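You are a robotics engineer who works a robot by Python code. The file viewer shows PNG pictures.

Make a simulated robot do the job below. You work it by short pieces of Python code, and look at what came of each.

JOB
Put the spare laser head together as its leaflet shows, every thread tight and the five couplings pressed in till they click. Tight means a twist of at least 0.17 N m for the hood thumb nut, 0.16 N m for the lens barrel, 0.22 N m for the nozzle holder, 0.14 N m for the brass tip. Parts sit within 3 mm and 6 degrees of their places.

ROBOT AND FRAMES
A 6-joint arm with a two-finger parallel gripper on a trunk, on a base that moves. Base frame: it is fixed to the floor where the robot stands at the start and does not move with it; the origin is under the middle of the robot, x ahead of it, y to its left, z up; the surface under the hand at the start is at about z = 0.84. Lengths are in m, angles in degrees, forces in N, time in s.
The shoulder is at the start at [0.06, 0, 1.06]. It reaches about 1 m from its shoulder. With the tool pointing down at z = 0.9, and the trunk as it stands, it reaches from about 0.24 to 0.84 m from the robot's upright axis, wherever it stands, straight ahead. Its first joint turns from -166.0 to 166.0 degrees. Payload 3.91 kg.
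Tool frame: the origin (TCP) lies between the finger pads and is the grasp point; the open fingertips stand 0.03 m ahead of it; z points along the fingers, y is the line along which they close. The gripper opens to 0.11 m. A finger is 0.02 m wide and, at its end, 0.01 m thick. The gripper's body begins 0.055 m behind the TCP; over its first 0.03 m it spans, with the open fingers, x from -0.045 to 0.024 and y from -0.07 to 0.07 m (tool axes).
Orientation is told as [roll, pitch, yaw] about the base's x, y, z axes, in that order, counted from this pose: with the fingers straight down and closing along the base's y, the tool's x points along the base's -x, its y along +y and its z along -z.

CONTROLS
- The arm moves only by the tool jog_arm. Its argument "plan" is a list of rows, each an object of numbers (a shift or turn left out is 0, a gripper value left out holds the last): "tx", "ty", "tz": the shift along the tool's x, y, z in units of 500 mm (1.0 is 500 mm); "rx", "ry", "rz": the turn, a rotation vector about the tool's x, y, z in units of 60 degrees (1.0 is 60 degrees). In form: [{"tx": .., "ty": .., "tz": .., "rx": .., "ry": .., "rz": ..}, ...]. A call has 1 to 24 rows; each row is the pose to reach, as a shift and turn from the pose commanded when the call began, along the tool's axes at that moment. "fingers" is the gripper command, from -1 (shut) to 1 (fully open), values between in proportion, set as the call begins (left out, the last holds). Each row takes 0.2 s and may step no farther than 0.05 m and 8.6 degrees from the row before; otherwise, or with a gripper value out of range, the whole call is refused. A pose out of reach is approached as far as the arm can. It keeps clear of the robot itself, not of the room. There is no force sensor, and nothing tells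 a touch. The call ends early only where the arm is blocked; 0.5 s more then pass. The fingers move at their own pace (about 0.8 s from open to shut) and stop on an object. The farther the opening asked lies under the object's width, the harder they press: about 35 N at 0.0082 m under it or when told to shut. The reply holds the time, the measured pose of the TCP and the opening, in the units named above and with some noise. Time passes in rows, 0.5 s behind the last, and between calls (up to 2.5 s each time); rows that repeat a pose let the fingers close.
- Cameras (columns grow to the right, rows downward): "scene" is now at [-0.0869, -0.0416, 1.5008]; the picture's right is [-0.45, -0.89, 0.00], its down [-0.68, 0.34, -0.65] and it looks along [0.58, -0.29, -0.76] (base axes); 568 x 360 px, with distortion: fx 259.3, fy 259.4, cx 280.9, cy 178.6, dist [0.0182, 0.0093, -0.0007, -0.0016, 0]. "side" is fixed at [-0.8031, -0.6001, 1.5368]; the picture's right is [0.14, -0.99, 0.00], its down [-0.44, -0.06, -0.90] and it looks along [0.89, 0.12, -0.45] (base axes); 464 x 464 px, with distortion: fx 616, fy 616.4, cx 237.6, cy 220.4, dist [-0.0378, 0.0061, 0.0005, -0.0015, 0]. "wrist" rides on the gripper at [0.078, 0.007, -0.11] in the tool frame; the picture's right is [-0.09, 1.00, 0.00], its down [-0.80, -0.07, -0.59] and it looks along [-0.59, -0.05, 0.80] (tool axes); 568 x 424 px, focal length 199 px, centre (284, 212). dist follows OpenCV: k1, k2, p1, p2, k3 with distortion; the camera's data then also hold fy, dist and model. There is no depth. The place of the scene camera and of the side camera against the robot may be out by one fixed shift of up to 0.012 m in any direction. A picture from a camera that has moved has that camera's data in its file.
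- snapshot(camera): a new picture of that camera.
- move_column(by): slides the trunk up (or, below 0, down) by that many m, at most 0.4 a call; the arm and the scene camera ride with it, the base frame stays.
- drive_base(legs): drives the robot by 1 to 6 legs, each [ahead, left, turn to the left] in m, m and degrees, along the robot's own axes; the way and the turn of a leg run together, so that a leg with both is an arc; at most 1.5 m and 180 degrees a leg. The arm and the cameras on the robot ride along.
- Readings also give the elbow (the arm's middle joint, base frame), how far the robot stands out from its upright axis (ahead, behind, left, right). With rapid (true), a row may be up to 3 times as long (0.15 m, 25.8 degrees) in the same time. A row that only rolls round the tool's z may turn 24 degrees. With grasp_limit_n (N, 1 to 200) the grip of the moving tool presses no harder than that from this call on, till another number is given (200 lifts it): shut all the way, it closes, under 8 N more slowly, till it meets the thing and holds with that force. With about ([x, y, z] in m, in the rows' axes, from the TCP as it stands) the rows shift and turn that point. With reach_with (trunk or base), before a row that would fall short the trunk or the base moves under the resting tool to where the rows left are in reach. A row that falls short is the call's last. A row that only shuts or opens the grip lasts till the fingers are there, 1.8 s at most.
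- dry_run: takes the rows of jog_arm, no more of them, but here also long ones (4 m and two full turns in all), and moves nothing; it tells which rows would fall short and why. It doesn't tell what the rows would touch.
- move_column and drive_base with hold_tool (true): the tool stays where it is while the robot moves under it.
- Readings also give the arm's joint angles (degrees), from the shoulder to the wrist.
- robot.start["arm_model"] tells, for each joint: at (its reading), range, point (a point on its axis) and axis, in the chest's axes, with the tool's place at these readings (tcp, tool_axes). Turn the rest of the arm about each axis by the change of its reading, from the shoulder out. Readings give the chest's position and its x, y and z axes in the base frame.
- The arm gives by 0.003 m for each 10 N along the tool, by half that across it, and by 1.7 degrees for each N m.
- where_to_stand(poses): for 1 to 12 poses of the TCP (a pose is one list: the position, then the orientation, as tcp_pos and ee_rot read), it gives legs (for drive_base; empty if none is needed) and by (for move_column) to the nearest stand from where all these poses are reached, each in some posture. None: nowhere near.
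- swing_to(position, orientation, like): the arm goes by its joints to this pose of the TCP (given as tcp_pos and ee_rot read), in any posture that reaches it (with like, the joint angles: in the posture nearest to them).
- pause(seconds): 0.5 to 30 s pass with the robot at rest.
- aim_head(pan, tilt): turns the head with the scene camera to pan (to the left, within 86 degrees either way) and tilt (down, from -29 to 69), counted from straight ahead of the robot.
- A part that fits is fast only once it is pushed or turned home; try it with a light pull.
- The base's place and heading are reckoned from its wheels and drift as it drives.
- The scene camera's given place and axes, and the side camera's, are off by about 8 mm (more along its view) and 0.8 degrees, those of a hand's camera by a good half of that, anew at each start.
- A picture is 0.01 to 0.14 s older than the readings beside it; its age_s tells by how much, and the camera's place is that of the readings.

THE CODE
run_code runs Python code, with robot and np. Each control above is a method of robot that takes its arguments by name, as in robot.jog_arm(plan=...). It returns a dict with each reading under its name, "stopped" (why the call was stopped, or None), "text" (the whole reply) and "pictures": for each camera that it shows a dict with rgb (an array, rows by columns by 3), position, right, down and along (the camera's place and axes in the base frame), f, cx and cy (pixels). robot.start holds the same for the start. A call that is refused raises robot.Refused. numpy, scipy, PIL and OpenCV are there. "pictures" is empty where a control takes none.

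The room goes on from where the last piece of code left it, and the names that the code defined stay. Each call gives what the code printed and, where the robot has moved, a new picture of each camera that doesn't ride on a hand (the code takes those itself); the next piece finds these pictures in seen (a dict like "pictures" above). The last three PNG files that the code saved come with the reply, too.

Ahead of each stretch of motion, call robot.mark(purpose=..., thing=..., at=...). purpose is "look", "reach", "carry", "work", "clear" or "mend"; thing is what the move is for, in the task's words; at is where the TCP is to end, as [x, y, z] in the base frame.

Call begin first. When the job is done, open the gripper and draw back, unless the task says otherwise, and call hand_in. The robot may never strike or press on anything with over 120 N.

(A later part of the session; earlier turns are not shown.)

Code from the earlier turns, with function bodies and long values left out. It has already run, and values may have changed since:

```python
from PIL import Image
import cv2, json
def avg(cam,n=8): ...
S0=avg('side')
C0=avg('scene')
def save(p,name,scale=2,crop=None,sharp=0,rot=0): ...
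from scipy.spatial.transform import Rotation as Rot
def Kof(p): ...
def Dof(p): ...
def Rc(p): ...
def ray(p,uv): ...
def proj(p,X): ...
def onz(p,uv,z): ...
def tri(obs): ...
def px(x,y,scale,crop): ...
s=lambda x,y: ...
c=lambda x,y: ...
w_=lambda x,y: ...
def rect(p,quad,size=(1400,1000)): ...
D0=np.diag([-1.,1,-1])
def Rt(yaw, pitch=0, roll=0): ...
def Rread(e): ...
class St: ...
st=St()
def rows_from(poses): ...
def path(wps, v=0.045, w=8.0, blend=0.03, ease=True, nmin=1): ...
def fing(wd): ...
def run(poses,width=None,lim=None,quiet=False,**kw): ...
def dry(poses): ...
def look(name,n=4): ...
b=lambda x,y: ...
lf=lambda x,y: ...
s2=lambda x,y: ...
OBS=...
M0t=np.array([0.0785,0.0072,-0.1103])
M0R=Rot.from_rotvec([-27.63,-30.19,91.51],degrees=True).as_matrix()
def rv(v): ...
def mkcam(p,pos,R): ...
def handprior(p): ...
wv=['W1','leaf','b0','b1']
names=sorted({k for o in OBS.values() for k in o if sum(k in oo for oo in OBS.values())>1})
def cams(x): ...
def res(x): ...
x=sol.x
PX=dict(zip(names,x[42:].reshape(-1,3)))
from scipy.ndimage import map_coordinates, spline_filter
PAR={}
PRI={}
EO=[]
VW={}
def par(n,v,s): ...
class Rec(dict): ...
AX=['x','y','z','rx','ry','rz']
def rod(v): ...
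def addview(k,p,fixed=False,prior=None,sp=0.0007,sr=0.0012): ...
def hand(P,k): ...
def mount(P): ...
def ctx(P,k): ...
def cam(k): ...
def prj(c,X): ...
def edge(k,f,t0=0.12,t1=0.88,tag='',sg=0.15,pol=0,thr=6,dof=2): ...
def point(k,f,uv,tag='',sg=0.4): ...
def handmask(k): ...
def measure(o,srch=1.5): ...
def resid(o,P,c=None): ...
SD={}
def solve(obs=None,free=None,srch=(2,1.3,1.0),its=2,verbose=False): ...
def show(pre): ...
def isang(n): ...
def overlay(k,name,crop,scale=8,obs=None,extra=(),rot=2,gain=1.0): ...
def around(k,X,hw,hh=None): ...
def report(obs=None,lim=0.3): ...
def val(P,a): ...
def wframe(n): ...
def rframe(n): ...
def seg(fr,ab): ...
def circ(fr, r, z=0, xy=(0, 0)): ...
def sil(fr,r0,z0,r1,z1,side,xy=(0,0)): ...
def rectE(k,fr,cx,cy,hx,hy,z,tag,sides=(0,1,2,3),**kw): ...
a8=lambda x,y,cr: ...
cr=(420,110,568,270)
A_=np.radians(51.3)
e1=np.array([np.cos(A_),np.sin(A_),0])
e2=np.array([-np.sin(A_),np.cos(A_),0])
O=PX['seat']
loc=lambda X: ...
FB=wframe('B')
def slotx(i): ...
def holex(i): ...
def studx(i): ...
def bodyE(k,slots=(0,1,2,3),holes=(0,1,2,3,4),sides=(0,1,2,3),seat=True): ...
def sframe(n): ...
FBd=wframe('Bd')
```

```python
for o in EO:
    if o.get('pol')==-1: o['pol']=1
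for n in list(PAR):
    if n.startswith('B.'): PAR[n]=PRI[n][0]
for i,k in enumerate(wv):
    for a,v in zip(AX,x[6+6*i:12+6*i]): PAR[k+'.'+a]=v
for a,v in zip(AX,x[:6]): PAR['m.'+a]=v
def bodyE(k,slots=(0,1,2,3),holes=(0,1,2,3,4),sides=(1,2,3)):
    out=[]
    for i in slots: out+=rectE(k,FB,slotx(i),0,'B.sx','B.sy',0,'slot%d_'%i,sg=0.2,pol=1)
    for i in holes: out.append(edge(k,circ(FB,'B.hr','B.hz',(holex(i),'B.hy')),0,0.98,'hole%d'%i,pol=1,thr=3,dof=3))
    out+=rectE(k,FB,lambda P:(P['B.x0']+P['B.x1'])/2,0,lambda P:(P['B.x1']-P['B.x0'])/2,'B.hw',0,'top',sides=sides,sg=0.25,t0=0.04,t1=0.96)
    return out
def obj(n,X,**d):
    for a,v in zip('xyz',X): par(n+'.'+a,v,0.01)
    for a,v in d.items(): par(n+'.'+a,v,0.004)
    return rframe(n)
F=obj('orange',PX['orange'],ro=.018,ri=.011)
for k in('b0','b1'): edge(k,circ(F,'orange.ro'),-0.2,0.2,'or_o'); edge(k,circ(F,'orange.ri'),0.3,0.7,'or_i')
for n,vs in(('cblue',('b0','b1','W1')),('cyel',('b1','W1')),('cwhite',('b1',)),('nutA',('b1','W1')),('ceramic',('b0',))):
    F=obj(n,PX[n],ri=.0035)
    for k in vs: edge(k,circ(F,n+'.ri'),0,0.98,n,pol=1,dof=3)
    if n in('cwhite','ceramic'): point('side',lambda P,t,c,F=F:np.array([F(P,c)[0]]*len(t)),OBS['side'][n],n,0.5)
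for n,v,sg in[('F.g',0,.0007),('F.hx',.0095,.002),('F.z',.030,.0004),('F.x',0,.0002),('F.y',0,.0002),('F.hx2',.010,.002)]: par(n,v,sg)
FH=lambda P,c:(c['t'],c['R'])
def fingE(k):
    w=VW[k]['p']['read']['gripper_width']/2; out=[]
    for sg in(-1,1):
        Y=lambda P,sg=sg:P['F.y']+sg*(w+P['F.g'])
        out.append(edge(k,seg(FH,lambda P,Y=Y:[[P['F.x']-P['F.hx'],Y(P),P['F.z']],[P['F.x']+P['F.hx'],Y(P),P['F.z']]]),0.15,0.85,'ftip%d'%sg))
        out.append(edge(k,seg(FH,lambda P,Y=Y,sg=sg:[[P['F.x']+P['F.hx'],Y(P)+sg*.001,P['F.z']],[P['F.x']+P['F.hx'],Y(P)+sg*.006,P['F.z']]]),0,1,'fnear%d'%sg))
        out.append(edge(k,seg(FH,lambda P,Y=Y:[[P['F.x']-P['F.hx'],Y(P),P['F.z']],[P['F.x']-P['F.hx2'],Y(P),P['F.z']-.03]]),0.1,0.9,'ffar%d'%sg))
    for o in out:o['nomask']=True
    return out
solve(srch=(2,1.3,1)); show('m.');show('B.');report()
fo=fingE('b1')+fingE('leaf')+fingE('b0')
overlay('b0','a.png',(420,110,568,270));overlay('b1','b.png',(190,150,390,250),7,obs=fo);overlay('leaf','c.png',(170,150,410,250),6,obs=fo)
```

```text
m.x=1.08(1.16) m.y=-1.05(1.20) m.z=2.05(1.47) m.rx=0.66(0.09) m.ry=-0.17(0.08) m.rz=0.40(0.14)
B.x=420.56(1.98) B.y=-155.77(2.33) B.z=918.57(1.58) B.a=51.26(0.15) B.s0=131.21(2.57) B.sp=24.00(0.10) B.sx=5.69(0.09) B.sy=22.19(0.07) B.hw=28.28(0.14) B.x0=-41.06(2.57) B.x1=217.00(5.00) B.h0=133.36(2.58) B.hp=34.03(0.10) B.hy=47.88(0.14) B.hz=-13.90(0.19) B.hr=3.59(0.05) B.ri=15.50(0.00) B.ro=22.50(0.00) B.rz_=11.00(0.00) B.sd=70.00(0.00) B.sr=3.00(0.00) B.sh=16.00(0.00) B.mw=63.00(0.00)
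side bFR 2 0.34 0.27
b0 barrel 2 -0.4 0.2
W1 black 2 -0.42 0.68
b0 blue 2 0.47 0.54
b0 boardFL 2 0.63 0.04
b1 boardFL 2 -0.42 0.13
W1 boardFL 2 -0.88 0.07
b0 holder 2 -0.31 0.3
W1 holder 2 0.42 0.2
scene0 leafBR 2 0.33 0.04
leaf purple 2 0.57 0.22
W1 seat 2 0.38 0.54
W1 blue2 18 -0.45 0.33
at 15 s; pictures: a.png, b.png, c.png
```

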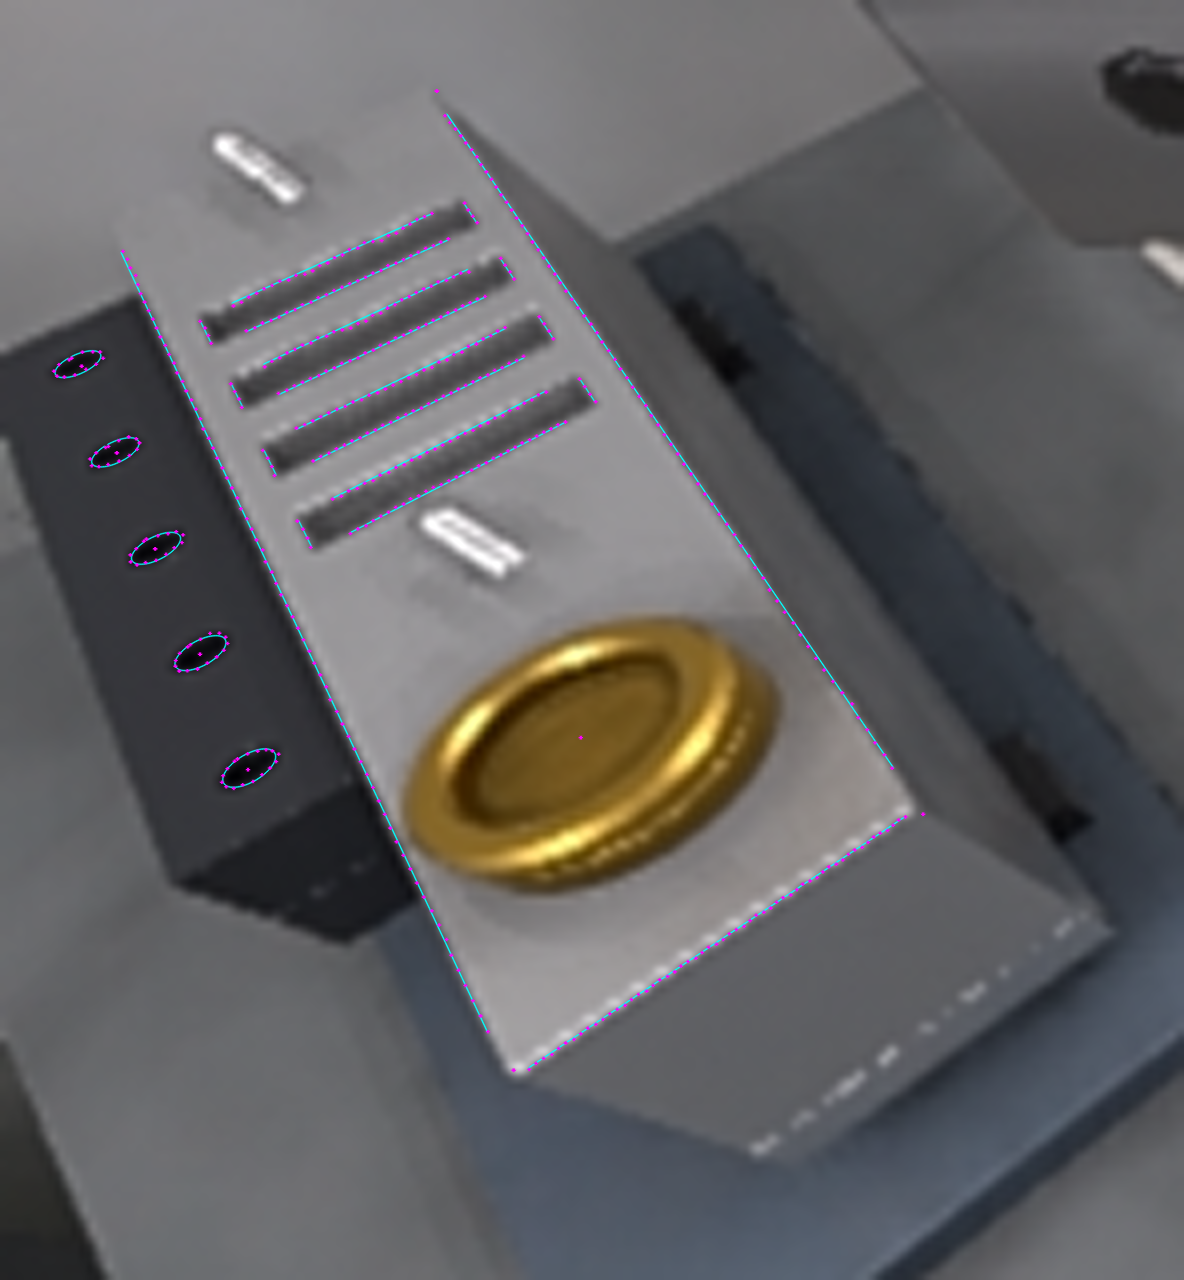

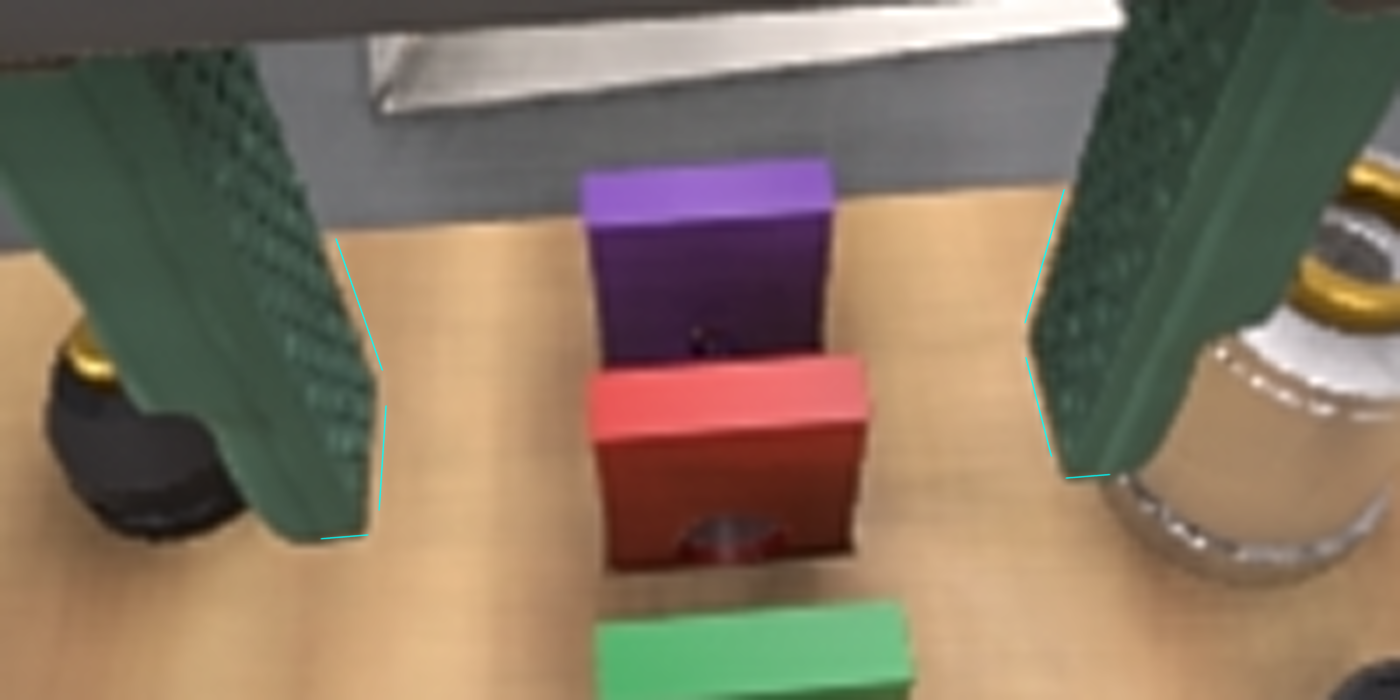

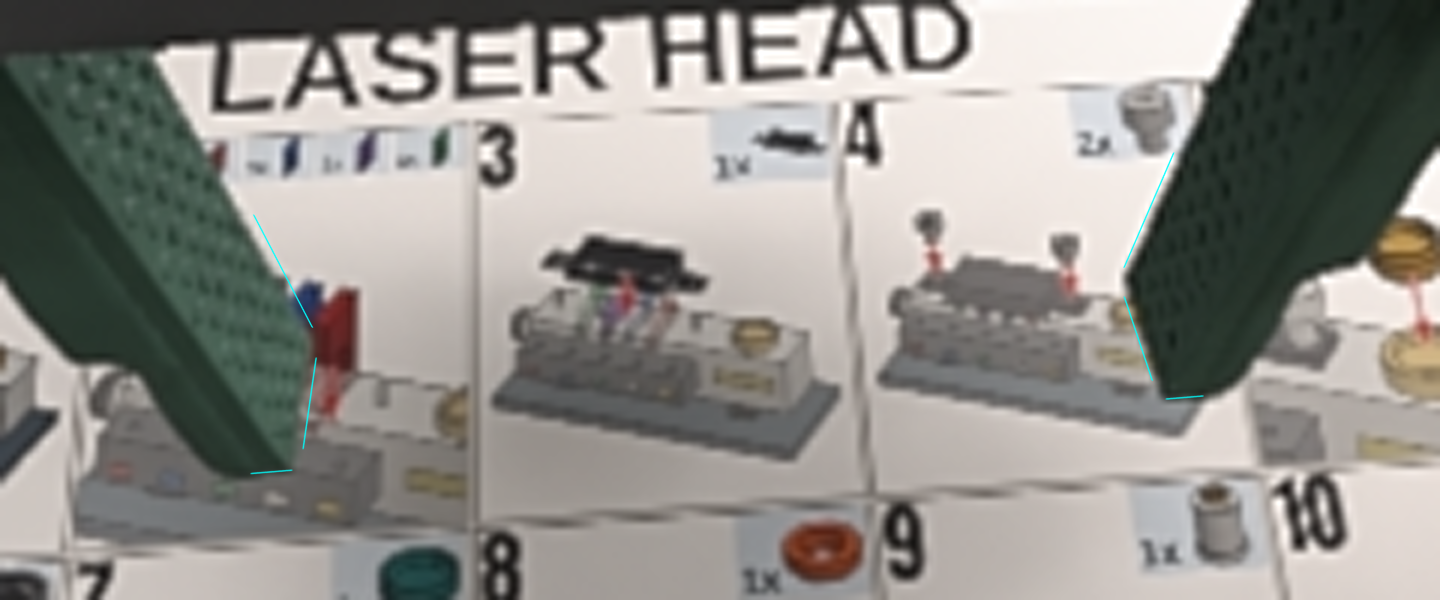

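```python
PRI['F.g']=(0.0,0.001)
fo+=fingE('W1')
solve(srch=(2,1.3,1)); show('m.');show('B.');show('F.');show('S.');show('green');show('Bd');report([o for o in EO if o['kind']=='e'],0.2)
def cmp(ks=None):
    for k in ks or VW:
        if VW[k]['fixed']: continue
        t,R=hand(PAR,k);p=VW[k]['p']
        print(k,'true-cmd',np.round((t-p['cp'])*1e3,1),np.round(Rot.from_matrix(R@p['cR'].T).as_rotvec(degrees=True),2),'read-cmd',np.round((p['read']['tcp_pos']-p['cp'])*1e3,1),'cam-cmd',np.round((p['position']-R@M0t-p['cp'])*1e3,1))
cmp()
```

```text
m.x=1.53(0.34) m.y=-1.58(0.32) m.z=0.54(0.52) m.rx=0.54(0.07) m.ry=-0.13(0.08) m.rz=0.33(0.05)
B.x=419.84(1.69) B.y=-155.51(2.08) B.z=919.97(0.79) B.a=51.33(0.08) B.s0=131.28(2.57) B.sp=24.04(0.09) B.sx=5.70(0.09) B.sy=22.22(0.07) B.hw=28.32(0.13) B.x0=-41.20(2.57) B.x1=217.00(5.00) B.h0=133.45(2.57) B.hp=34.08(0.09) B.hy=47.95(0.13) B.hz=-13.82(0.18) B.hr=3.60(0.05) B.ri=15.50(0.00) B.ro=22.50(0.00) B.rz_=11.00(0.00) B.sd=70.00(0.00) B.sr=3.00(0.00) B.sh=16.00(0.00) B.mw=63.00(0.00)
F.g=1.30(0.12) F.hx=9.81(0.09) F.z=30.13(0.38) F.x=-0.04(0.20) F.y=0.02(0.19) F.hx2=9.65(0.21)
S.hx=5.97(0.03) S.hy=21.95(0.05) S.z=905.98(0.69)
green.x=374.52(0.48) green.y=-539.67(0.53) green.a=49.90(0.25)
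Bd.x=283.07(0.56) Bd.y=-306.54(0.61) Bd.z=857.89(0.90) Bd.a=49.89(0.10) Bd.d=380.00(0.00)
b0 slot3_0 29 0.22 0.09
W1 purple3 5 -0.27 0.28
W1 blue2 18 -0.42 0.33
W1 nutA 16 0.22 0.18
b0 ffar1 19 0.2 0.15
W1 ftip1 15 0.2 0.35
W1 true-cmd [-0.3  0.5  0. ] [0.01 0.09 0.03] read-cmd [ 0.  -0.3 -0.8] cam-cmd [0.3 0.9 0.3]
leaf true-cmd [-0.3 -0.   1.2] [0.21 0.07 0.21] read-cmd [-0.1  1.2  1.1] cam-cmd [-1.  -0.3  1.1]
b0 true-cmd [-2.2  0.6 -0.7] [0.12 0.11 0.02] read-cmd [-2.6  0.6  0.2] cam-cmd [-1.9  0.3 -1.5]
b1 true-cmd [-3.2 -0.2  0.4] [0.05 0.09 0.01] read-cmd [-2.8 -0.3  0.3] cam-cmd [-4.  -0.6  1.4]
at 15 s; pictures: none, as the robot has not moved
```

```python
def onplane(k,uv,X0,n):
    p=cam(k);d=ray(p,uv);return p['position']+d*((X0-p['position'])@n)/(d@n)
n_=np.array([np.cos(PAR['purple.a']),np.sin(PAR['purple.a']),0])
print('purple hole',onplane('leaf',lf(1001,691),np.array([PAR['purple.x'],PAR['purple.y'],0])+0.006*n_,n_))
def offs(p,R=None):
    W=[];E=[];Q=[]
    for i,(k,v) in enumerate(VW.items()):
        if v['fixed'] or v.get('contact'): continue
        t,Rk=hand(PAR,k);d=np.linalg.norm(t-p)
        if R is not None: d=np.hypot(d,0.03*Rot.from_matrix(R@Rk.T).magnitude())
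        W.append(1/(d+0.015)**4);E.append(t-v['p']['cp']);Q.append(Rot.from_matrix(Rk@v['p']['cR'].T).as_rotvec())
    W=np.array(W)/np.sum(W);return W@np.array(E),W@np.array(Q)
def C_(p,R):
    p=np.array(p,float);e,q=offs(p,R);return p-e,rod(-q)@R
def V3(n): return np.array([PAR[n+'.x'],PAR[n+'.y'],PAR[n+'.z']])
def view(k,n=5,**kw):
    p=look(k,n); addview(k,p,**kw); return p
g=np.array([PAR['green.x'],PAR['green.y'],PAR['S.z']+0.022]); R=Rt(np.degrees(PAR['green.a']))
robot.mark(purpose='reach',thing='green slide',at=g.tolist())
r=run(path([C_(g+[0,0,0.025],R),C_(g,R)],v=0.025),width=0.058)
view('g0'); 
ob=[]
for n in('purple','red','green','blue'): ob+=rectE('g0',sframe(n),0,0,'S.hx','S.hy',0,n,sg=0.12)
ob+=fingE('g0')
ob.append(edge('g0',circ(rframe('nutA'),'nutA.ri'),0,0.98,'nutA',pol=1,dof=3));ob.append(edge('g0',circ(rframe('cyel'),'cyel.ri'),0,0.98,'cyel',pol=1,dof=3))
solve(ob,lambda n:n.startswith('g0.'),srch=(3,2,1)); solve(srch=(1,)); cmp(['b1','g0']);show('m.');show('green');show('S.')
t,Rh=hand(PAR,'g0');print('slide top in hand',Rh.T@(np.array([PAR['green.x'],PAR['green.y'],PAR['S.z']])-t)*1e3)
overlay('g0','a.png',(150,40,420,260),5)
```

```text
purple hole [ 0.4323 -0.4705  0.8673]
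t 16.7 cmd [ 0.3777 -0.5395  0.9276] err mm [-2.4 -1.9 -1.1] rot [0.17 0.38 0.21] w 0.058 J7 -85.5 stop None
b1 true-cmd [-3.4 -0.2  0.8] [0.03 0.08 0.03] read-cmd [-2.8 -0.3  0.3] cam-cmd [-4.  -0.6  1.4]
g0 true-cmd [-1.5 -1.1 -1.6] [0.22 0.35 0.16] read-cmd [-2.4 -1.9 -1.1] cam-cmd [-1.2  0.1 -0.7]
m.x=1.22(0.30) m.y=-1.54(0.30) m.z=1.09(0.47) m.rx=0.57(0.06) m.ry=-0.14(0.07) m.rz=0.35(0.05)
green.x=374.63(0.41) green.y=-539.59(0.43) green.a=49.88(0.20)
S.hx=5.98(0.02) S.hy=21.96(0.04) S.z=906.00(0.61)
slide top in hand [ 0.2482  1.8026 20.0128]
at 17 s; pictures: scene, side, a.png
```

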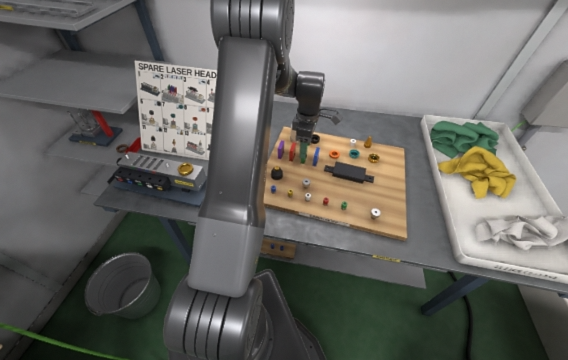

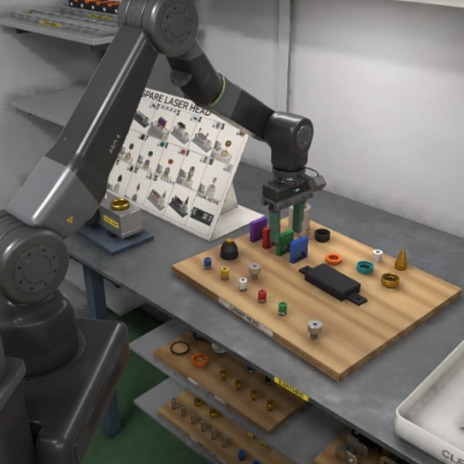

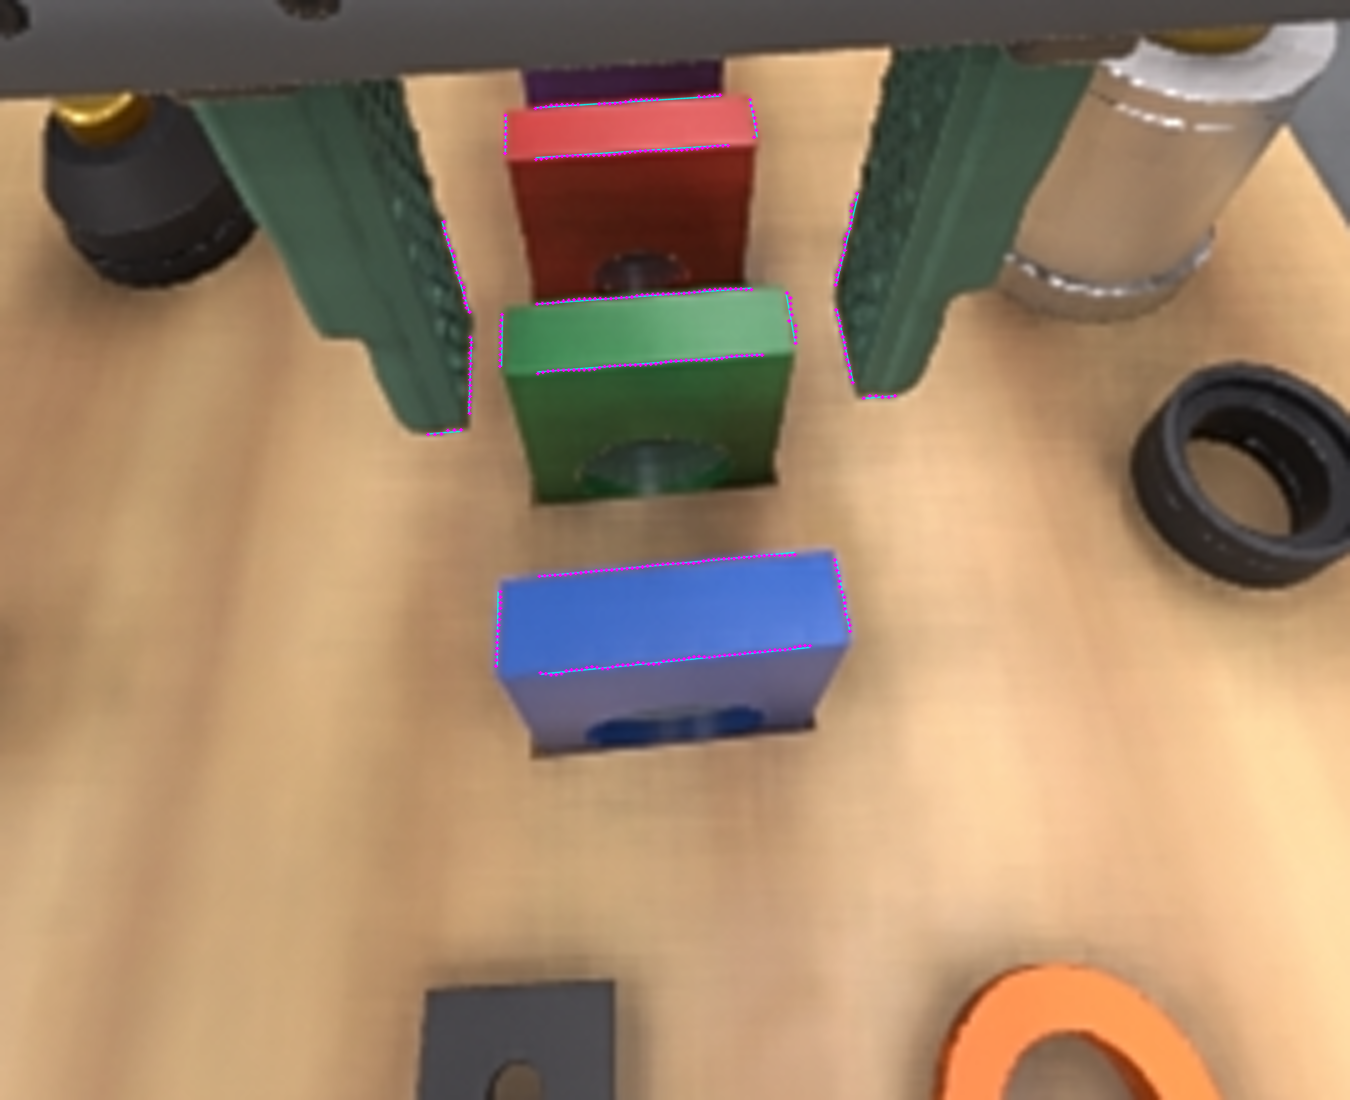

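```python
p=avg('wrist',5)
print(p['position'],VW['g0']['p']['position'],p['age_s'])
a=cv2.cvtColor(p['f32'][20:110,150:420],cv2.COLOR_RGB2GRAY);b_=cv2.cvtColor(VW['g0']['p']['f32'][20:110,150:420],cv2.COLOR_RGB2GRAY)
Wm=np.eye(2,3,dtype=np.float32);print(cv2.findTransformECC(a,b_,Wm,cv2.MOTION_TRANSLATION,(3,50,1e-6),None,3))
for c_,R_,rd in st.log: print(c_,rd['joint angles'],rd['chest position'],rd['trunk travel left (down, up)'],rd['robot x, y, heading'],rd['chest axes'])
print(robot.snapshot(camera='wrist'))if 0 else None
```

```text
[ 0.3211 -0.5953  1.0372] [ 0.3211 -0.5953  1.0372] 0.022
(0.9996581498644633, array([[ 1.    ,  0.    , -0.0271],
       [ 0.    ,  1.    ,  0.0015]], dtype=float32))
[ 0.5401 -0.2026  1.0817] [-7.8, 32.4, 0.0, 93.3, -51.3, 33.1, 80.6] [-0.1127, -0.1538, 1.0602] [-0.475, 0.065] [-0.1176, -0.1546, -0.2] [[1.0, 0.0002, -0.001], [-0.0002, 1.0, -0.0001], [0.001, 0.0001, 1.0]]
[ 0.4  -0.42  1.05] [23.3, 35.0, 0.0, 77.8, 0.1, 67.3, -31.4] [-0.1107, -0.1553, 1.06] [-0.475, 0.065] [-0.1176, -0.1546, -0.2] [[1.0, 0.0001, -0.001], [-0.0001, 1.0, 0.0008], [0.001, -0.0008, 1.0]]
[ 0.379 -0.531  0.985] [34.8, 44.9, 0.0, 72.1, 0.0, 63.0, -84.8] [-0.1107, -0.1558, 1.06] [-0.475, 0.065] [-0.1176, -0.1546, -0.2] [[1.0, 0.0001, -0.0011], [-0.0001, 1.0, 0.0012], [0.0011, -0.0012, 1.0]]
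[ 0.3777 -0.5395  0.9276] [35.5, 50.4, 0.0, 72.9, 0.1, 56.8, -85.5] [-0.112, -0.157, 1.0603] [-0.475, 0.065] [-0.1176, -0.1546, -0.2] [[1.0, 0.0002, -0.0012], [-0.0002, 1.0, 0.0014], [0.0012, -0.0014, 1.0]]
at 17 s; pictures: none, as the robot has not moved
```

```python
def corr(k,p,R):
    # command that takes the true hand pose of view k to (p,R)
    t,Rk=hand(PAR,k); v=VW[k]['p']; return v['cp']+(np.array(p)-t), R@Rk.T@v['cR']
def boardE(k,skip=()):
    ob=[]
    for n in('purple','red','green','blue'):
        if n not in skip: ob+=rectE(k,sframe(n),0,0,'S.hx','S.hy',0,n,sg=0.12)
    return ob
robot.mark(purpose='reach',thing='green slide',at=g.tolist())
c_=corr('g0',g,R)
r=run([c_]*5,width=0,lim=20)
view('g1'); ob=boardE('g1',('green','purple'))
F=rframe('orange'); ob+=[edge('g1',circ(F,'orange.ro'),-0.2,0.2,'or_o')]
F=obj('black',V3('p_black'),ro=.0175,ri=.0115,h=.018)
for k in('b0','b1','g0','g1'): ob.append(edge(k,circ(F,'black.ro'),-0.2,0.2,'bl_o',pol=1)); ob.append(edge(k,circ(F,'black.ro',lambda P:-P['black.h']),0.3,0.7,'bl_b',pol=1))
edge('g0',circ(rframe('orange'),'orange.ro'),-0.2,0.2,'or_o')
solve(ob,lambda n:n.startswith(('g1.','black')),srch=(3,2,1)); solve(srch=(1.5,1,)); cmp(['g0','g1']);show('black');show('m.')
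t,Rh=hand(PAR,'g1');print('slide top in hand',Rh.T@(np.array([PAR['green.x'],PAR['green.y'],PAR['S.z']])-t)*1e3)
overlay('g1','a.png',(110,20,420,260),5,extra=[seg(sframe('green'),lambda P:[[-.006,-.022,0],[-.006,.022,0]])])
```

```text
t 18.2 cmd [ 0.376  -0.5386  0.9295] err mm [-1.5 -0.2 -0. ] rot [-0.13  0.25 -0.04] w 0.0434 J7 -84.9 stop None
g0 true-cmd [-1.4 -1.  -1.4] [0.17 0.32 0.13] read-cmd [-2.4 -1.9 -1.1] cam-cmd [-1.1 -0.  -0.8]
g1 true-cmd [-1.7 -0.3 -0.4] [-0.1   0.33  0.05] read-cmd [-1.5 -0.2 -0. ] cam-cmd [-1.1  1.  -0.9]
black.x=443.03(0.47) black.y=-620.12(0.46) black.z=879.08(0.73) black.ro=17.82(0.14) black.ri=11.50(0.00) black.h=15.02(0.49)
m.x=1.15(0.29) m.y=-1.55(0.30) m.z=1.10(0.46) m.rx=0.56(0.06) m.ry=-0.12(0.06) m.rz=0.35(0.05)
slide top in hand [ 0.0696 -0.5361 23.17  ]
at 18 s; pictures: scene, side, a.png
```

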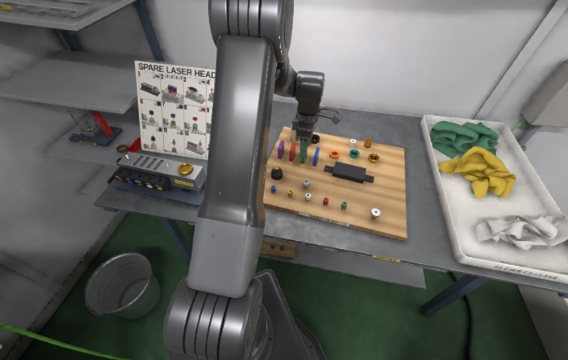

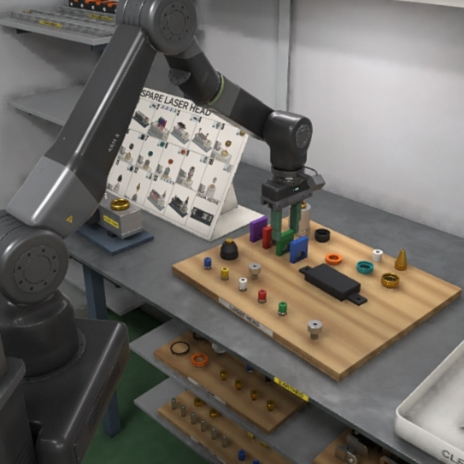

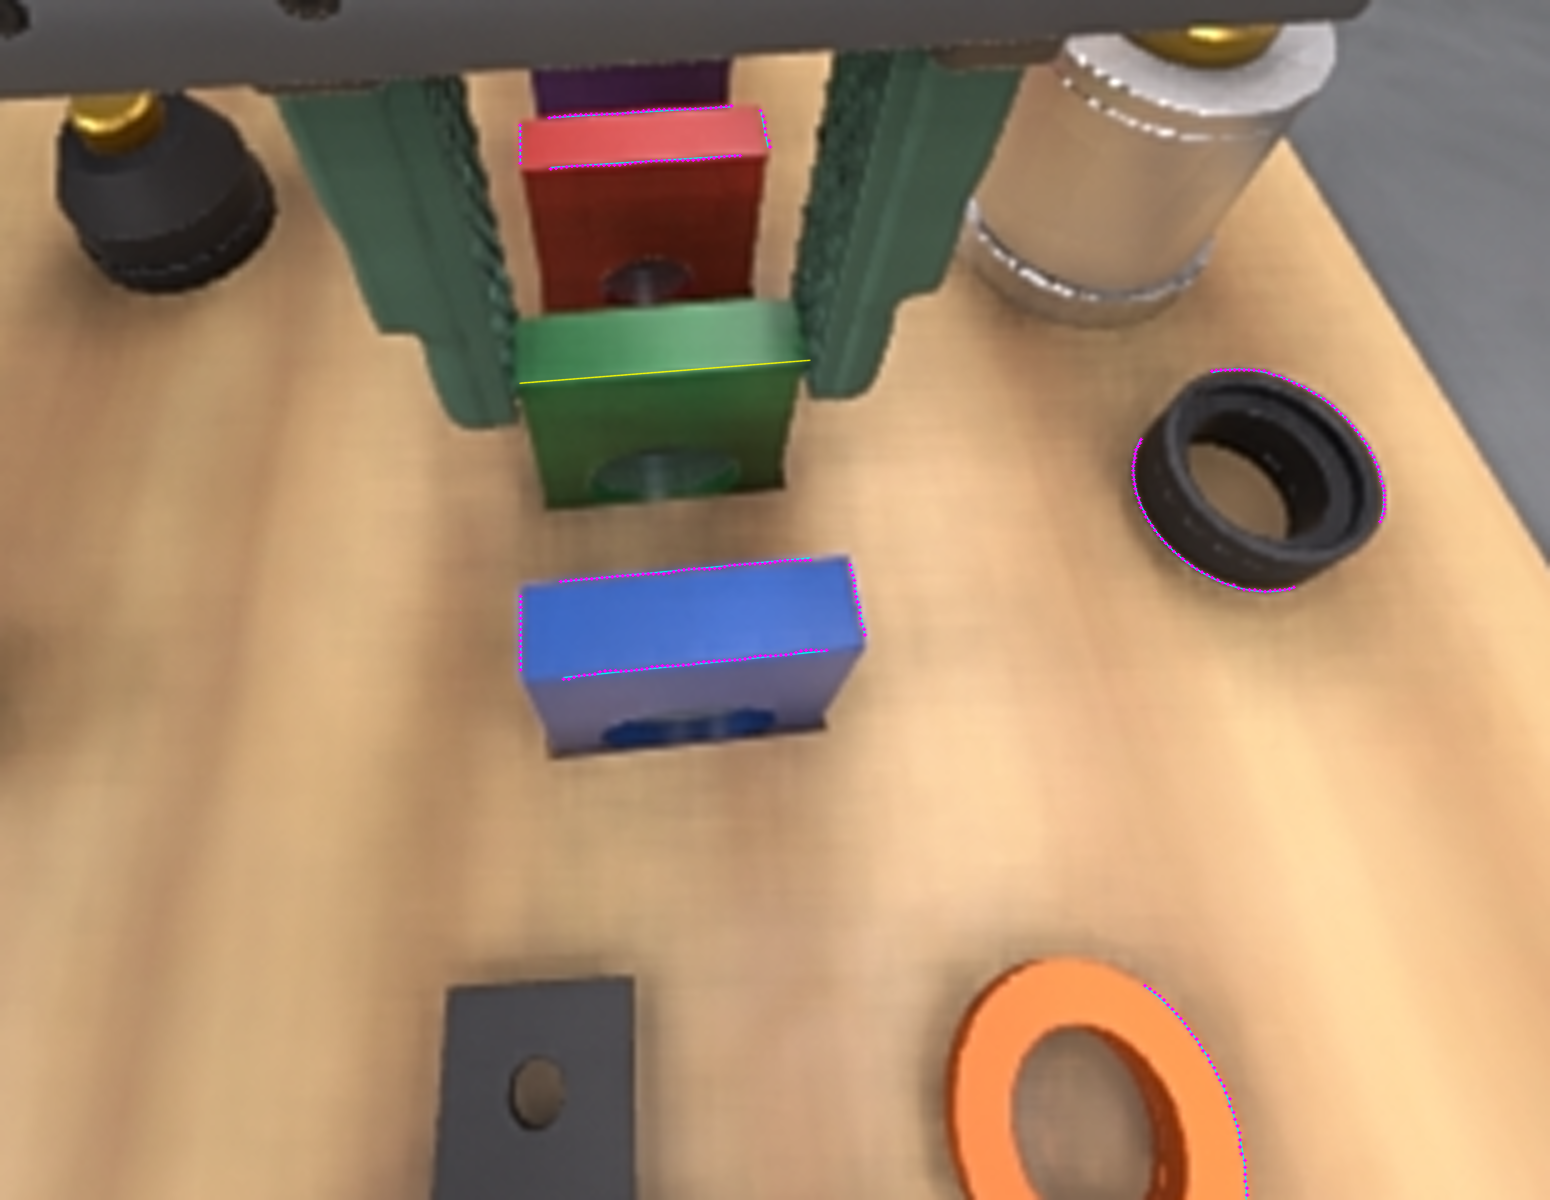

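```python
def Bw(x,y,z=0):
    o,Rb=FB(PAR,None); return o+Rb@np.array([val(PAR,x),val(PAR,y),val(PAR,z)])
Rs=Rt(np.degrees(PAR['B.a']))
tg=Bw(slotx(0),0,0.097)
robot.mark(purpose='carry',thing='green slide',at=Bw(slotx(0),0,0.034).tolist())
p0=st.p.copy()
pp=path([(p0+[0,0,0.025],st.R)],v=0.0125,ease=False)
sv=(st.p,st.R); st.p=pp[-1][0]
pp+=path([(p0+[0,0,0.11],st.R),([0.355,-0.36,1.045],Rs),(tg+[0,0,0.028],Rs),C_(tg,Rs)],blend=0.05)
st.p,st.R=sv; print(len(pp))
r=run(pp)
view('g2'); ob=bodyE('g2')
overlay('g2','a.png',(150,0,420,260),5,obs=ob)
```

```text
18
t 22.8 cmd [ 0.5252 -0.0255  1.0162] err mm [-0.5 -1.   2.4] rot [0.32 0.17 0.31] w 0.0433 J7 -32.8 stop None
at 23 s; pictures: scene, side, a.png
```

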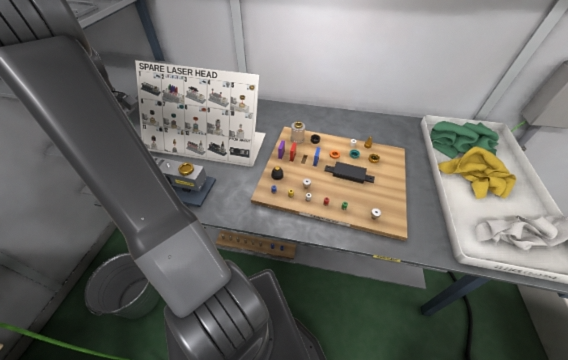

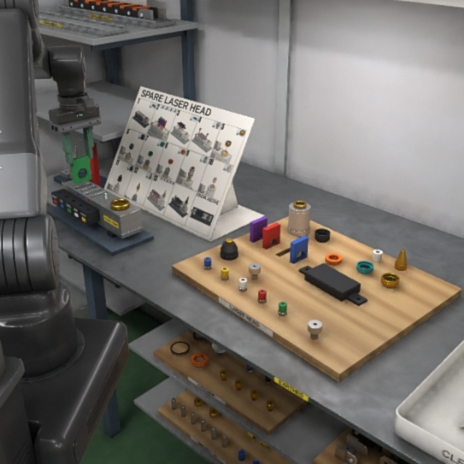

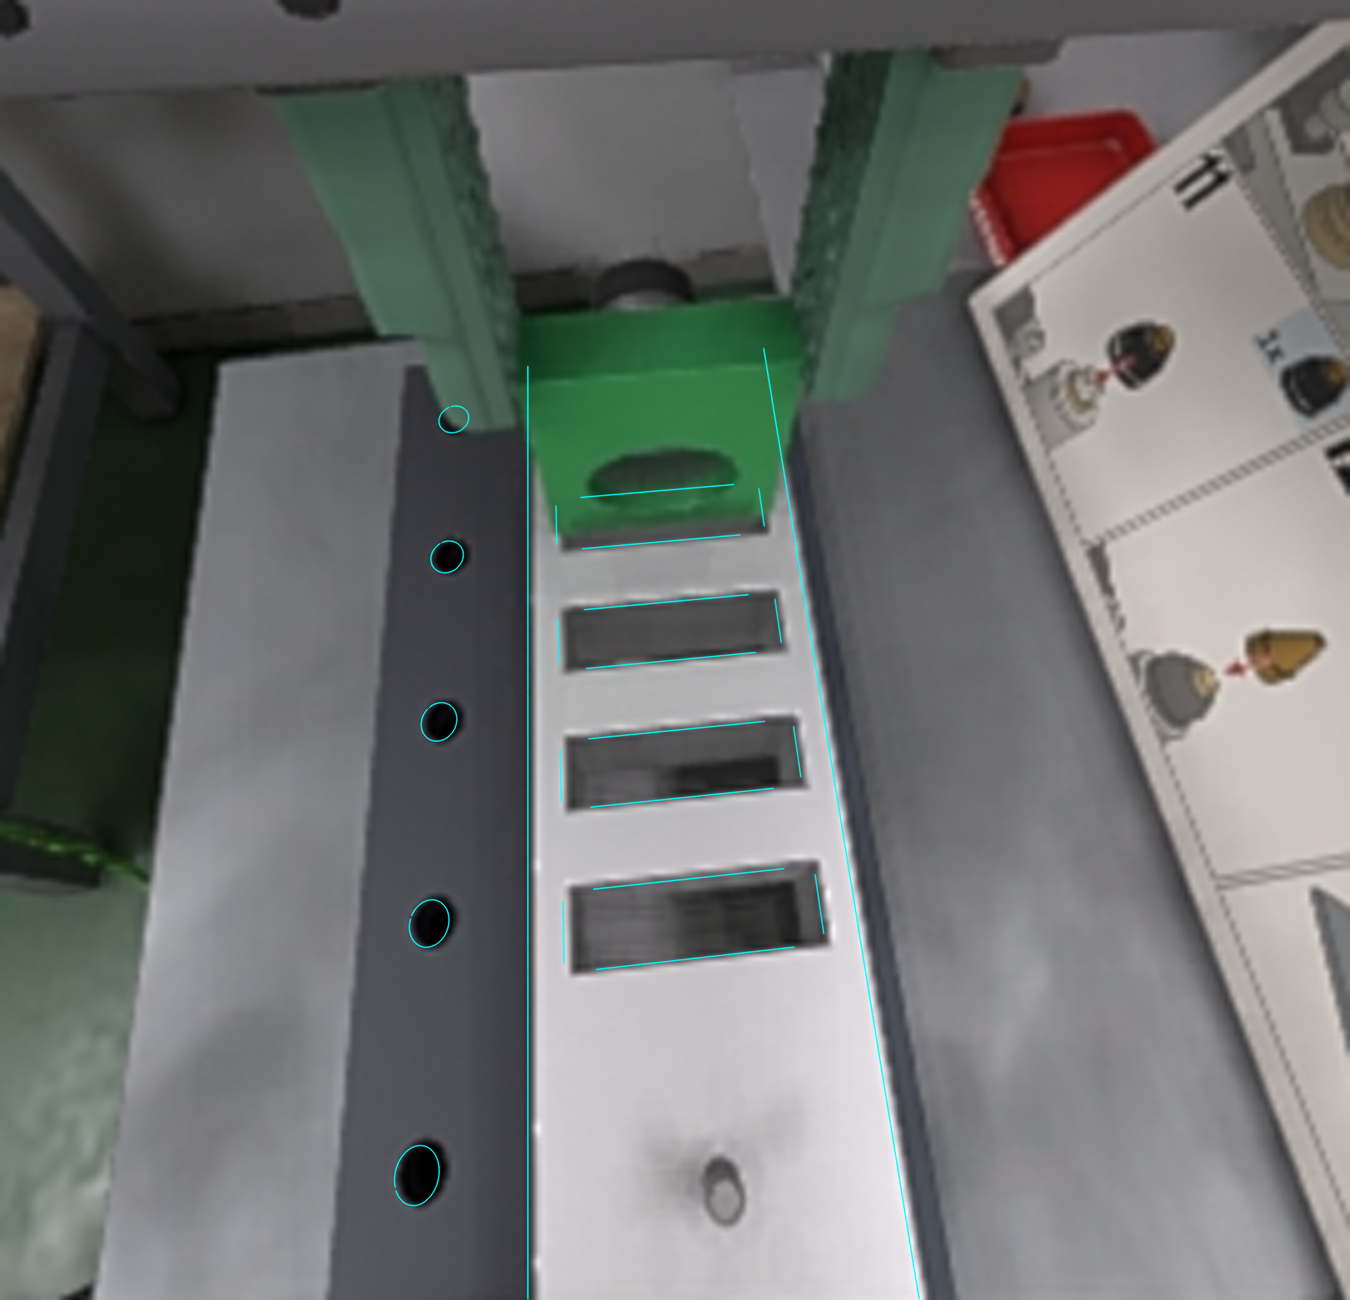

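```python
def hframe(n):
    # part frame (z up along the part) held in the hand; the offsets are in tool axes
    def fr(P,c):
        return c['t']+c['R']@np.array([P[n+'.x'],P[n+'.y'],P[n+'.z']]), c['R']@rod([P[n+'.rx'],P[n+'.ry'],P[n+'.rz']])@D0
    return fr
def held(n,k,X,Rw=None,sp=(0.0004,0.0005,0.0004),sr=(0.004,0.005,0.006),ycen=True):
    t,Rh=hand(PAR,k); q=Rh.T@(np.array(X)-t)
    if ycen: q[1]=0
    if Rw is None: Rw=rod([0,0,np.arctan2(-Rh[1,0],-Rh[0,0])])
    v=Rot.from_matrix(Rh.T@Rw@D0).as_rotvec(); v[0]=0; v[2]=0
    for a,vv,s_ in zip(AX,np.r_[q,v],list(sp)+list(sr)): par(n+'.'+a,vv,s_)
    return hframe(n)
def occl(k,X,obs,grow=2):
    c=ctx(PAR,k); H,W=VW[k]['p']['rgb'].shape[:2]; m=np.zeros((H,W),np.uint8)
    cv2.fillConvexPoly(m,cv2.convexHull(np.int32(np.round(prj(c,np.array(X))))),1); m=cv2.dilate(m,np.ones((2*grow+1,)*2,np.uint8))
    for o in obs:
        old=o.get('vis')
        o['vis']=lambda X,u,c,m=m,old=old:(m[np.clip(np.round(u[:,1]).astype(int),0,H-1),np.clip(np.round(u[:,0]).astype(int),0,W-1)]==0)&(old(X,u,c) if old else True)
def boxpts(fr,k,hx,hy,z0,z1):
    o,R=fr(PAR,ctx(PAR,k)); return o+np.array([[a*hx,b_*hy,z] for a in(-1,1) for b_ in(-1,1) for z in(z0,z1)])@R.T
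par('S.L',0.058,0.005)
def slideE(k,F,bottom=True):
    ob=rectE(k,F,0,0,'S.hx','S.hy',0,'ht',sides=(0,2),sg=0.12,thr=4)
    if bottom: ob+=rectE(k,F,0,0,'S.hx','S.hy',lambda P:-P['S.L'],'hb',sides=(2,),sg=0.12,thr=4)
    for s_ in(-1,1): ob.append(edge(k,seg(F,lambda P,s_=s_:[[-P['S.hx'],s_*P['S.hy'],0],[-P['S.hx'],s_*P['S.hy'],-P['S.L']]]),0.35,0.95 if bottom else 0.75,'hs%d'%s_,sg=0.15))
    for o in ob:o['nomask']=True
    return ob
Hg=held('Hg','g1',[PAR['green.x'],PAR['green.y'],PAR['S.z']])
occl('g2',boxpts(Hg,'g2',.006,.022,0,-.058),ob)
solve(ob,lambda n:n.startswith('g2.'),srch=(3,2,1))
ho=slideE('g2',Hg)
solve(ho,lambda n:n.startswith(('Hg.','S.L')),srch=(3,2,1))
solve(srch=(1,1)); show('Hg');show('S.');show('B.');show('m.');cmp(['g2'])
def inB(X): o,Rb=FB(PAR,None); return Rb.T@(X-o)
def pose(F,k): return F(PAR,ctx(PAR,k))
o_,R_=pose(Hg,'g2'); print('bottom vs slot',(inB(o_-R_[:,2]*PAR['S.L'])-[slotx(0)(PAR),0,0])*1e3,Rot.from_matrix(FB(PAR,None)[1].T@R_).as_rotvec(degrees=True))
overlay('g2','a.png',(230,50,350,210),8)
def sideview(name,X,hw,extra=(),scale=10,n=5):
    p=avg('side',n); VW['side']['now']=p; old=VW['side']['p']; VW['side']['p']=p
    im=overlay('side',name,around('side',X,hw),scale,obs=[],extra=extra); VW['side']['p']=old; return im
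bp=boxpts(Hg,'g2',.006,.022,0,-PAR['S.L'])
sideview('b.png',o_-[0,0,.04],45,[bp[[0,1,3,2,0]],bp[[2,3,7,6,2]],[Bw(slotx(0)(PAR)+a*.006,b_*.022) for a,b_ in((1,1),(1,-1),(-1,-1),(-1,1),(1,1))]]);
```

```text
Hg.x=0.07(0.25) Hg.y=0.09(0.23) Hg.z=23.14(0.34) Hg.rx=0.03(0.19) Hg.ry=-0.06(0.24) Hg.rz=-0.20(0.24)
S.hx=5.96(0.02) S.hy=21.95(0.03) S.z=905.98(0.49) S.L=62.12(0.70)
B.x=420.47(1.65) B.y=-155.88(2.04) B.z=919.61(0.58) B.a=51.27(0.06) B.s0=131.21(2.57) B.sp=23.97(0.06) B.sx=6.07(0.05) B.sy=22.18(0.05) B.hw=28.23(0.10) B.x0=-41.10(2.57) B.x1=217.00(5.00) B.h0=133.40(2.57) B.hp=34.01(0.07) B.hy=47.91(0.10) B.hz=-13.92(0.15) B.hr=3.78(0.03) B.ri=15.50(0.00) B.ro=22.50(0.00) B.rz_=11.00(0.00) B.sd=70.00(0.00) B.sr=3.00(0.00) B.sh=16.00(0.00) B.mw=63.00(0.00)
m.x=1.13(0.27) m.y=-1.45(0.27) m.z=1.25(0.38) m.rx=0.58(0.06) m.ry=-0.14(0.06) m.rz=0.38(0.04)
g2 true-cmd [-0.9 -0.7  2.2] [0.33 0.19 0.3 ] read-cmd [-0.5 -1.   2.4] cam-cmd [-0.4 -1.   1.9]
bottom vs slot [-0.9331  0.5615 13.4523] [ 0.1821 -0.1516  0.4232]
at 23 s; pictures: a.png, b.png
```

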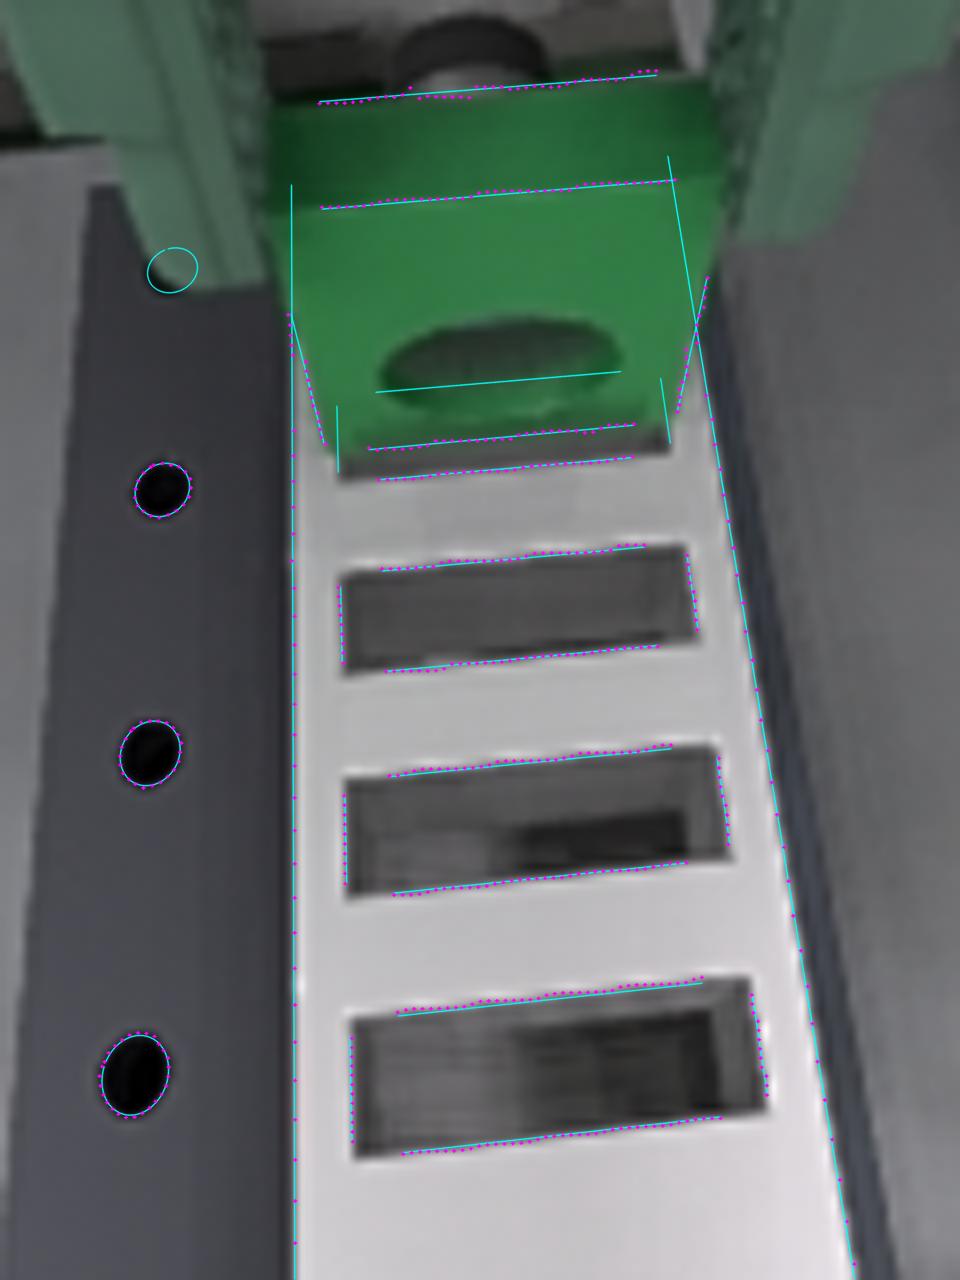

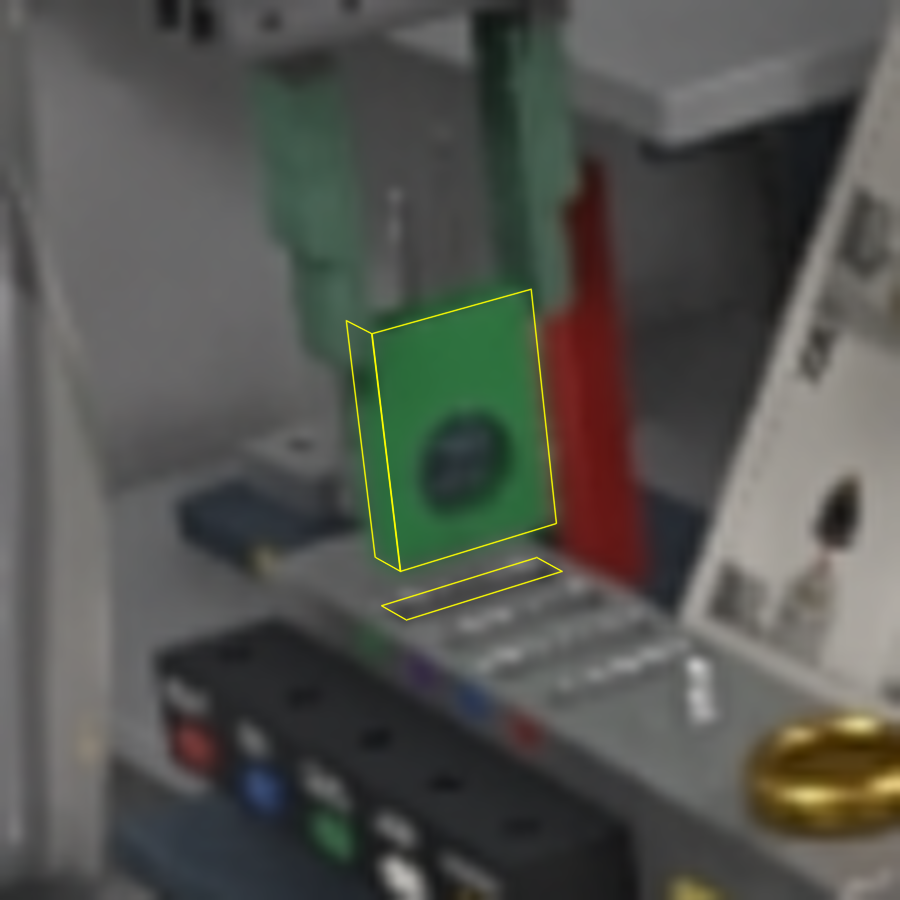

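```python
def aim(k,F,ploc,X,Rw=None):
    # command that brings the point ploc of the held part (frame F) to X, with the part's axes at Rw
    o,R=pose(F,k); t,Rh=hand(PAR,k)
    if Rw is None:
        ax=np.cross(R[:,2],[0,0,1.]); dR=rod(ax)
    else: dR=Rw@R.T
    return corr(k,np.array(X)+dR@(t-(o+R@np.array(ploc))),dR@Rh)
RB=lambda:FB(PAR,None)[1]
def slidecheck(k,F,i,done=(),bottom=True,full=False):
    view(k); ob=bodyE(k,slots=[j for j in range(4) if j not in done])
    occl(k,boxpts(F,k,.006,.022,0,-PAR['S.L']),ob)
    for j in done: occl(k,[Bw(slotx(j)(PAR)+a*.006,b_*.022,z) for a in(-1,1) for b_ in(-1,1) for z in(0,.013)],ob)
    solve(ob,lambda n:n.startswith(k+'.'),srch=(3,2,1))
    ho=slideE(k,F,bottom); hn=[n for n in('Hg','Hp','Hb','Hr') if n+'.x' in PAR][-1]
    solve(ob+ho if not full else None,(lambda n:n.startswith((k+'.',hn+'.'))) if not full else None,srch=(1.5,1))
    o_,R_=pose(F,k); print('bottom vs slot',(inB(o_-R_[:,2]*PAR['S.L'])-[slotx(i)(PAR),0,0])*1e3,Rot.from_matrix(RB().T@R_).as_rotvec(degrees=True)); cmp([k]); show(hn)
    overlay(k,'a.png',(230,50,350,210),7)
robot.mark(purpose='carry',thing='green slide',at=Bw(slotx(0),0,0.034).tolist())
r=run(path([aim('g2',Hg,[0,0,-PAR['S.L']],Bw(slotx(0),0,0.0025),RB())],v=0.006,ease=False))
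slidecheck('g3',Hg,0,full=True)
```

```text
t 23.7 cmd [ 0.5261 -0.0247  1.0052] err mm [-0.  -1.3  1.5] rot [-0.21  0.07  0.14] w 0.0433 J7 -31.7 stop None
bottom vs slot [-0.0338 -1.3408  0.6348] [-0.3386  0.5628 -0.2222]
g3 true-cmd [-0.  -0.8  1.2] [-0.19  0.07  0.12] read-cmd [-0.  -1.3  1.5] cam-cmd [0.  0.3 1.7]
Hg.x=-0.02(0.24) Hg.y=0.05(0.21) Hg.z=23.31(0.33) Hg.rx=-0.04(0.17) Hg.ry=0.17(0.22) Hg.rz=-0.16(0.21)
at 24 s; pictures: scene, side, a.png
```

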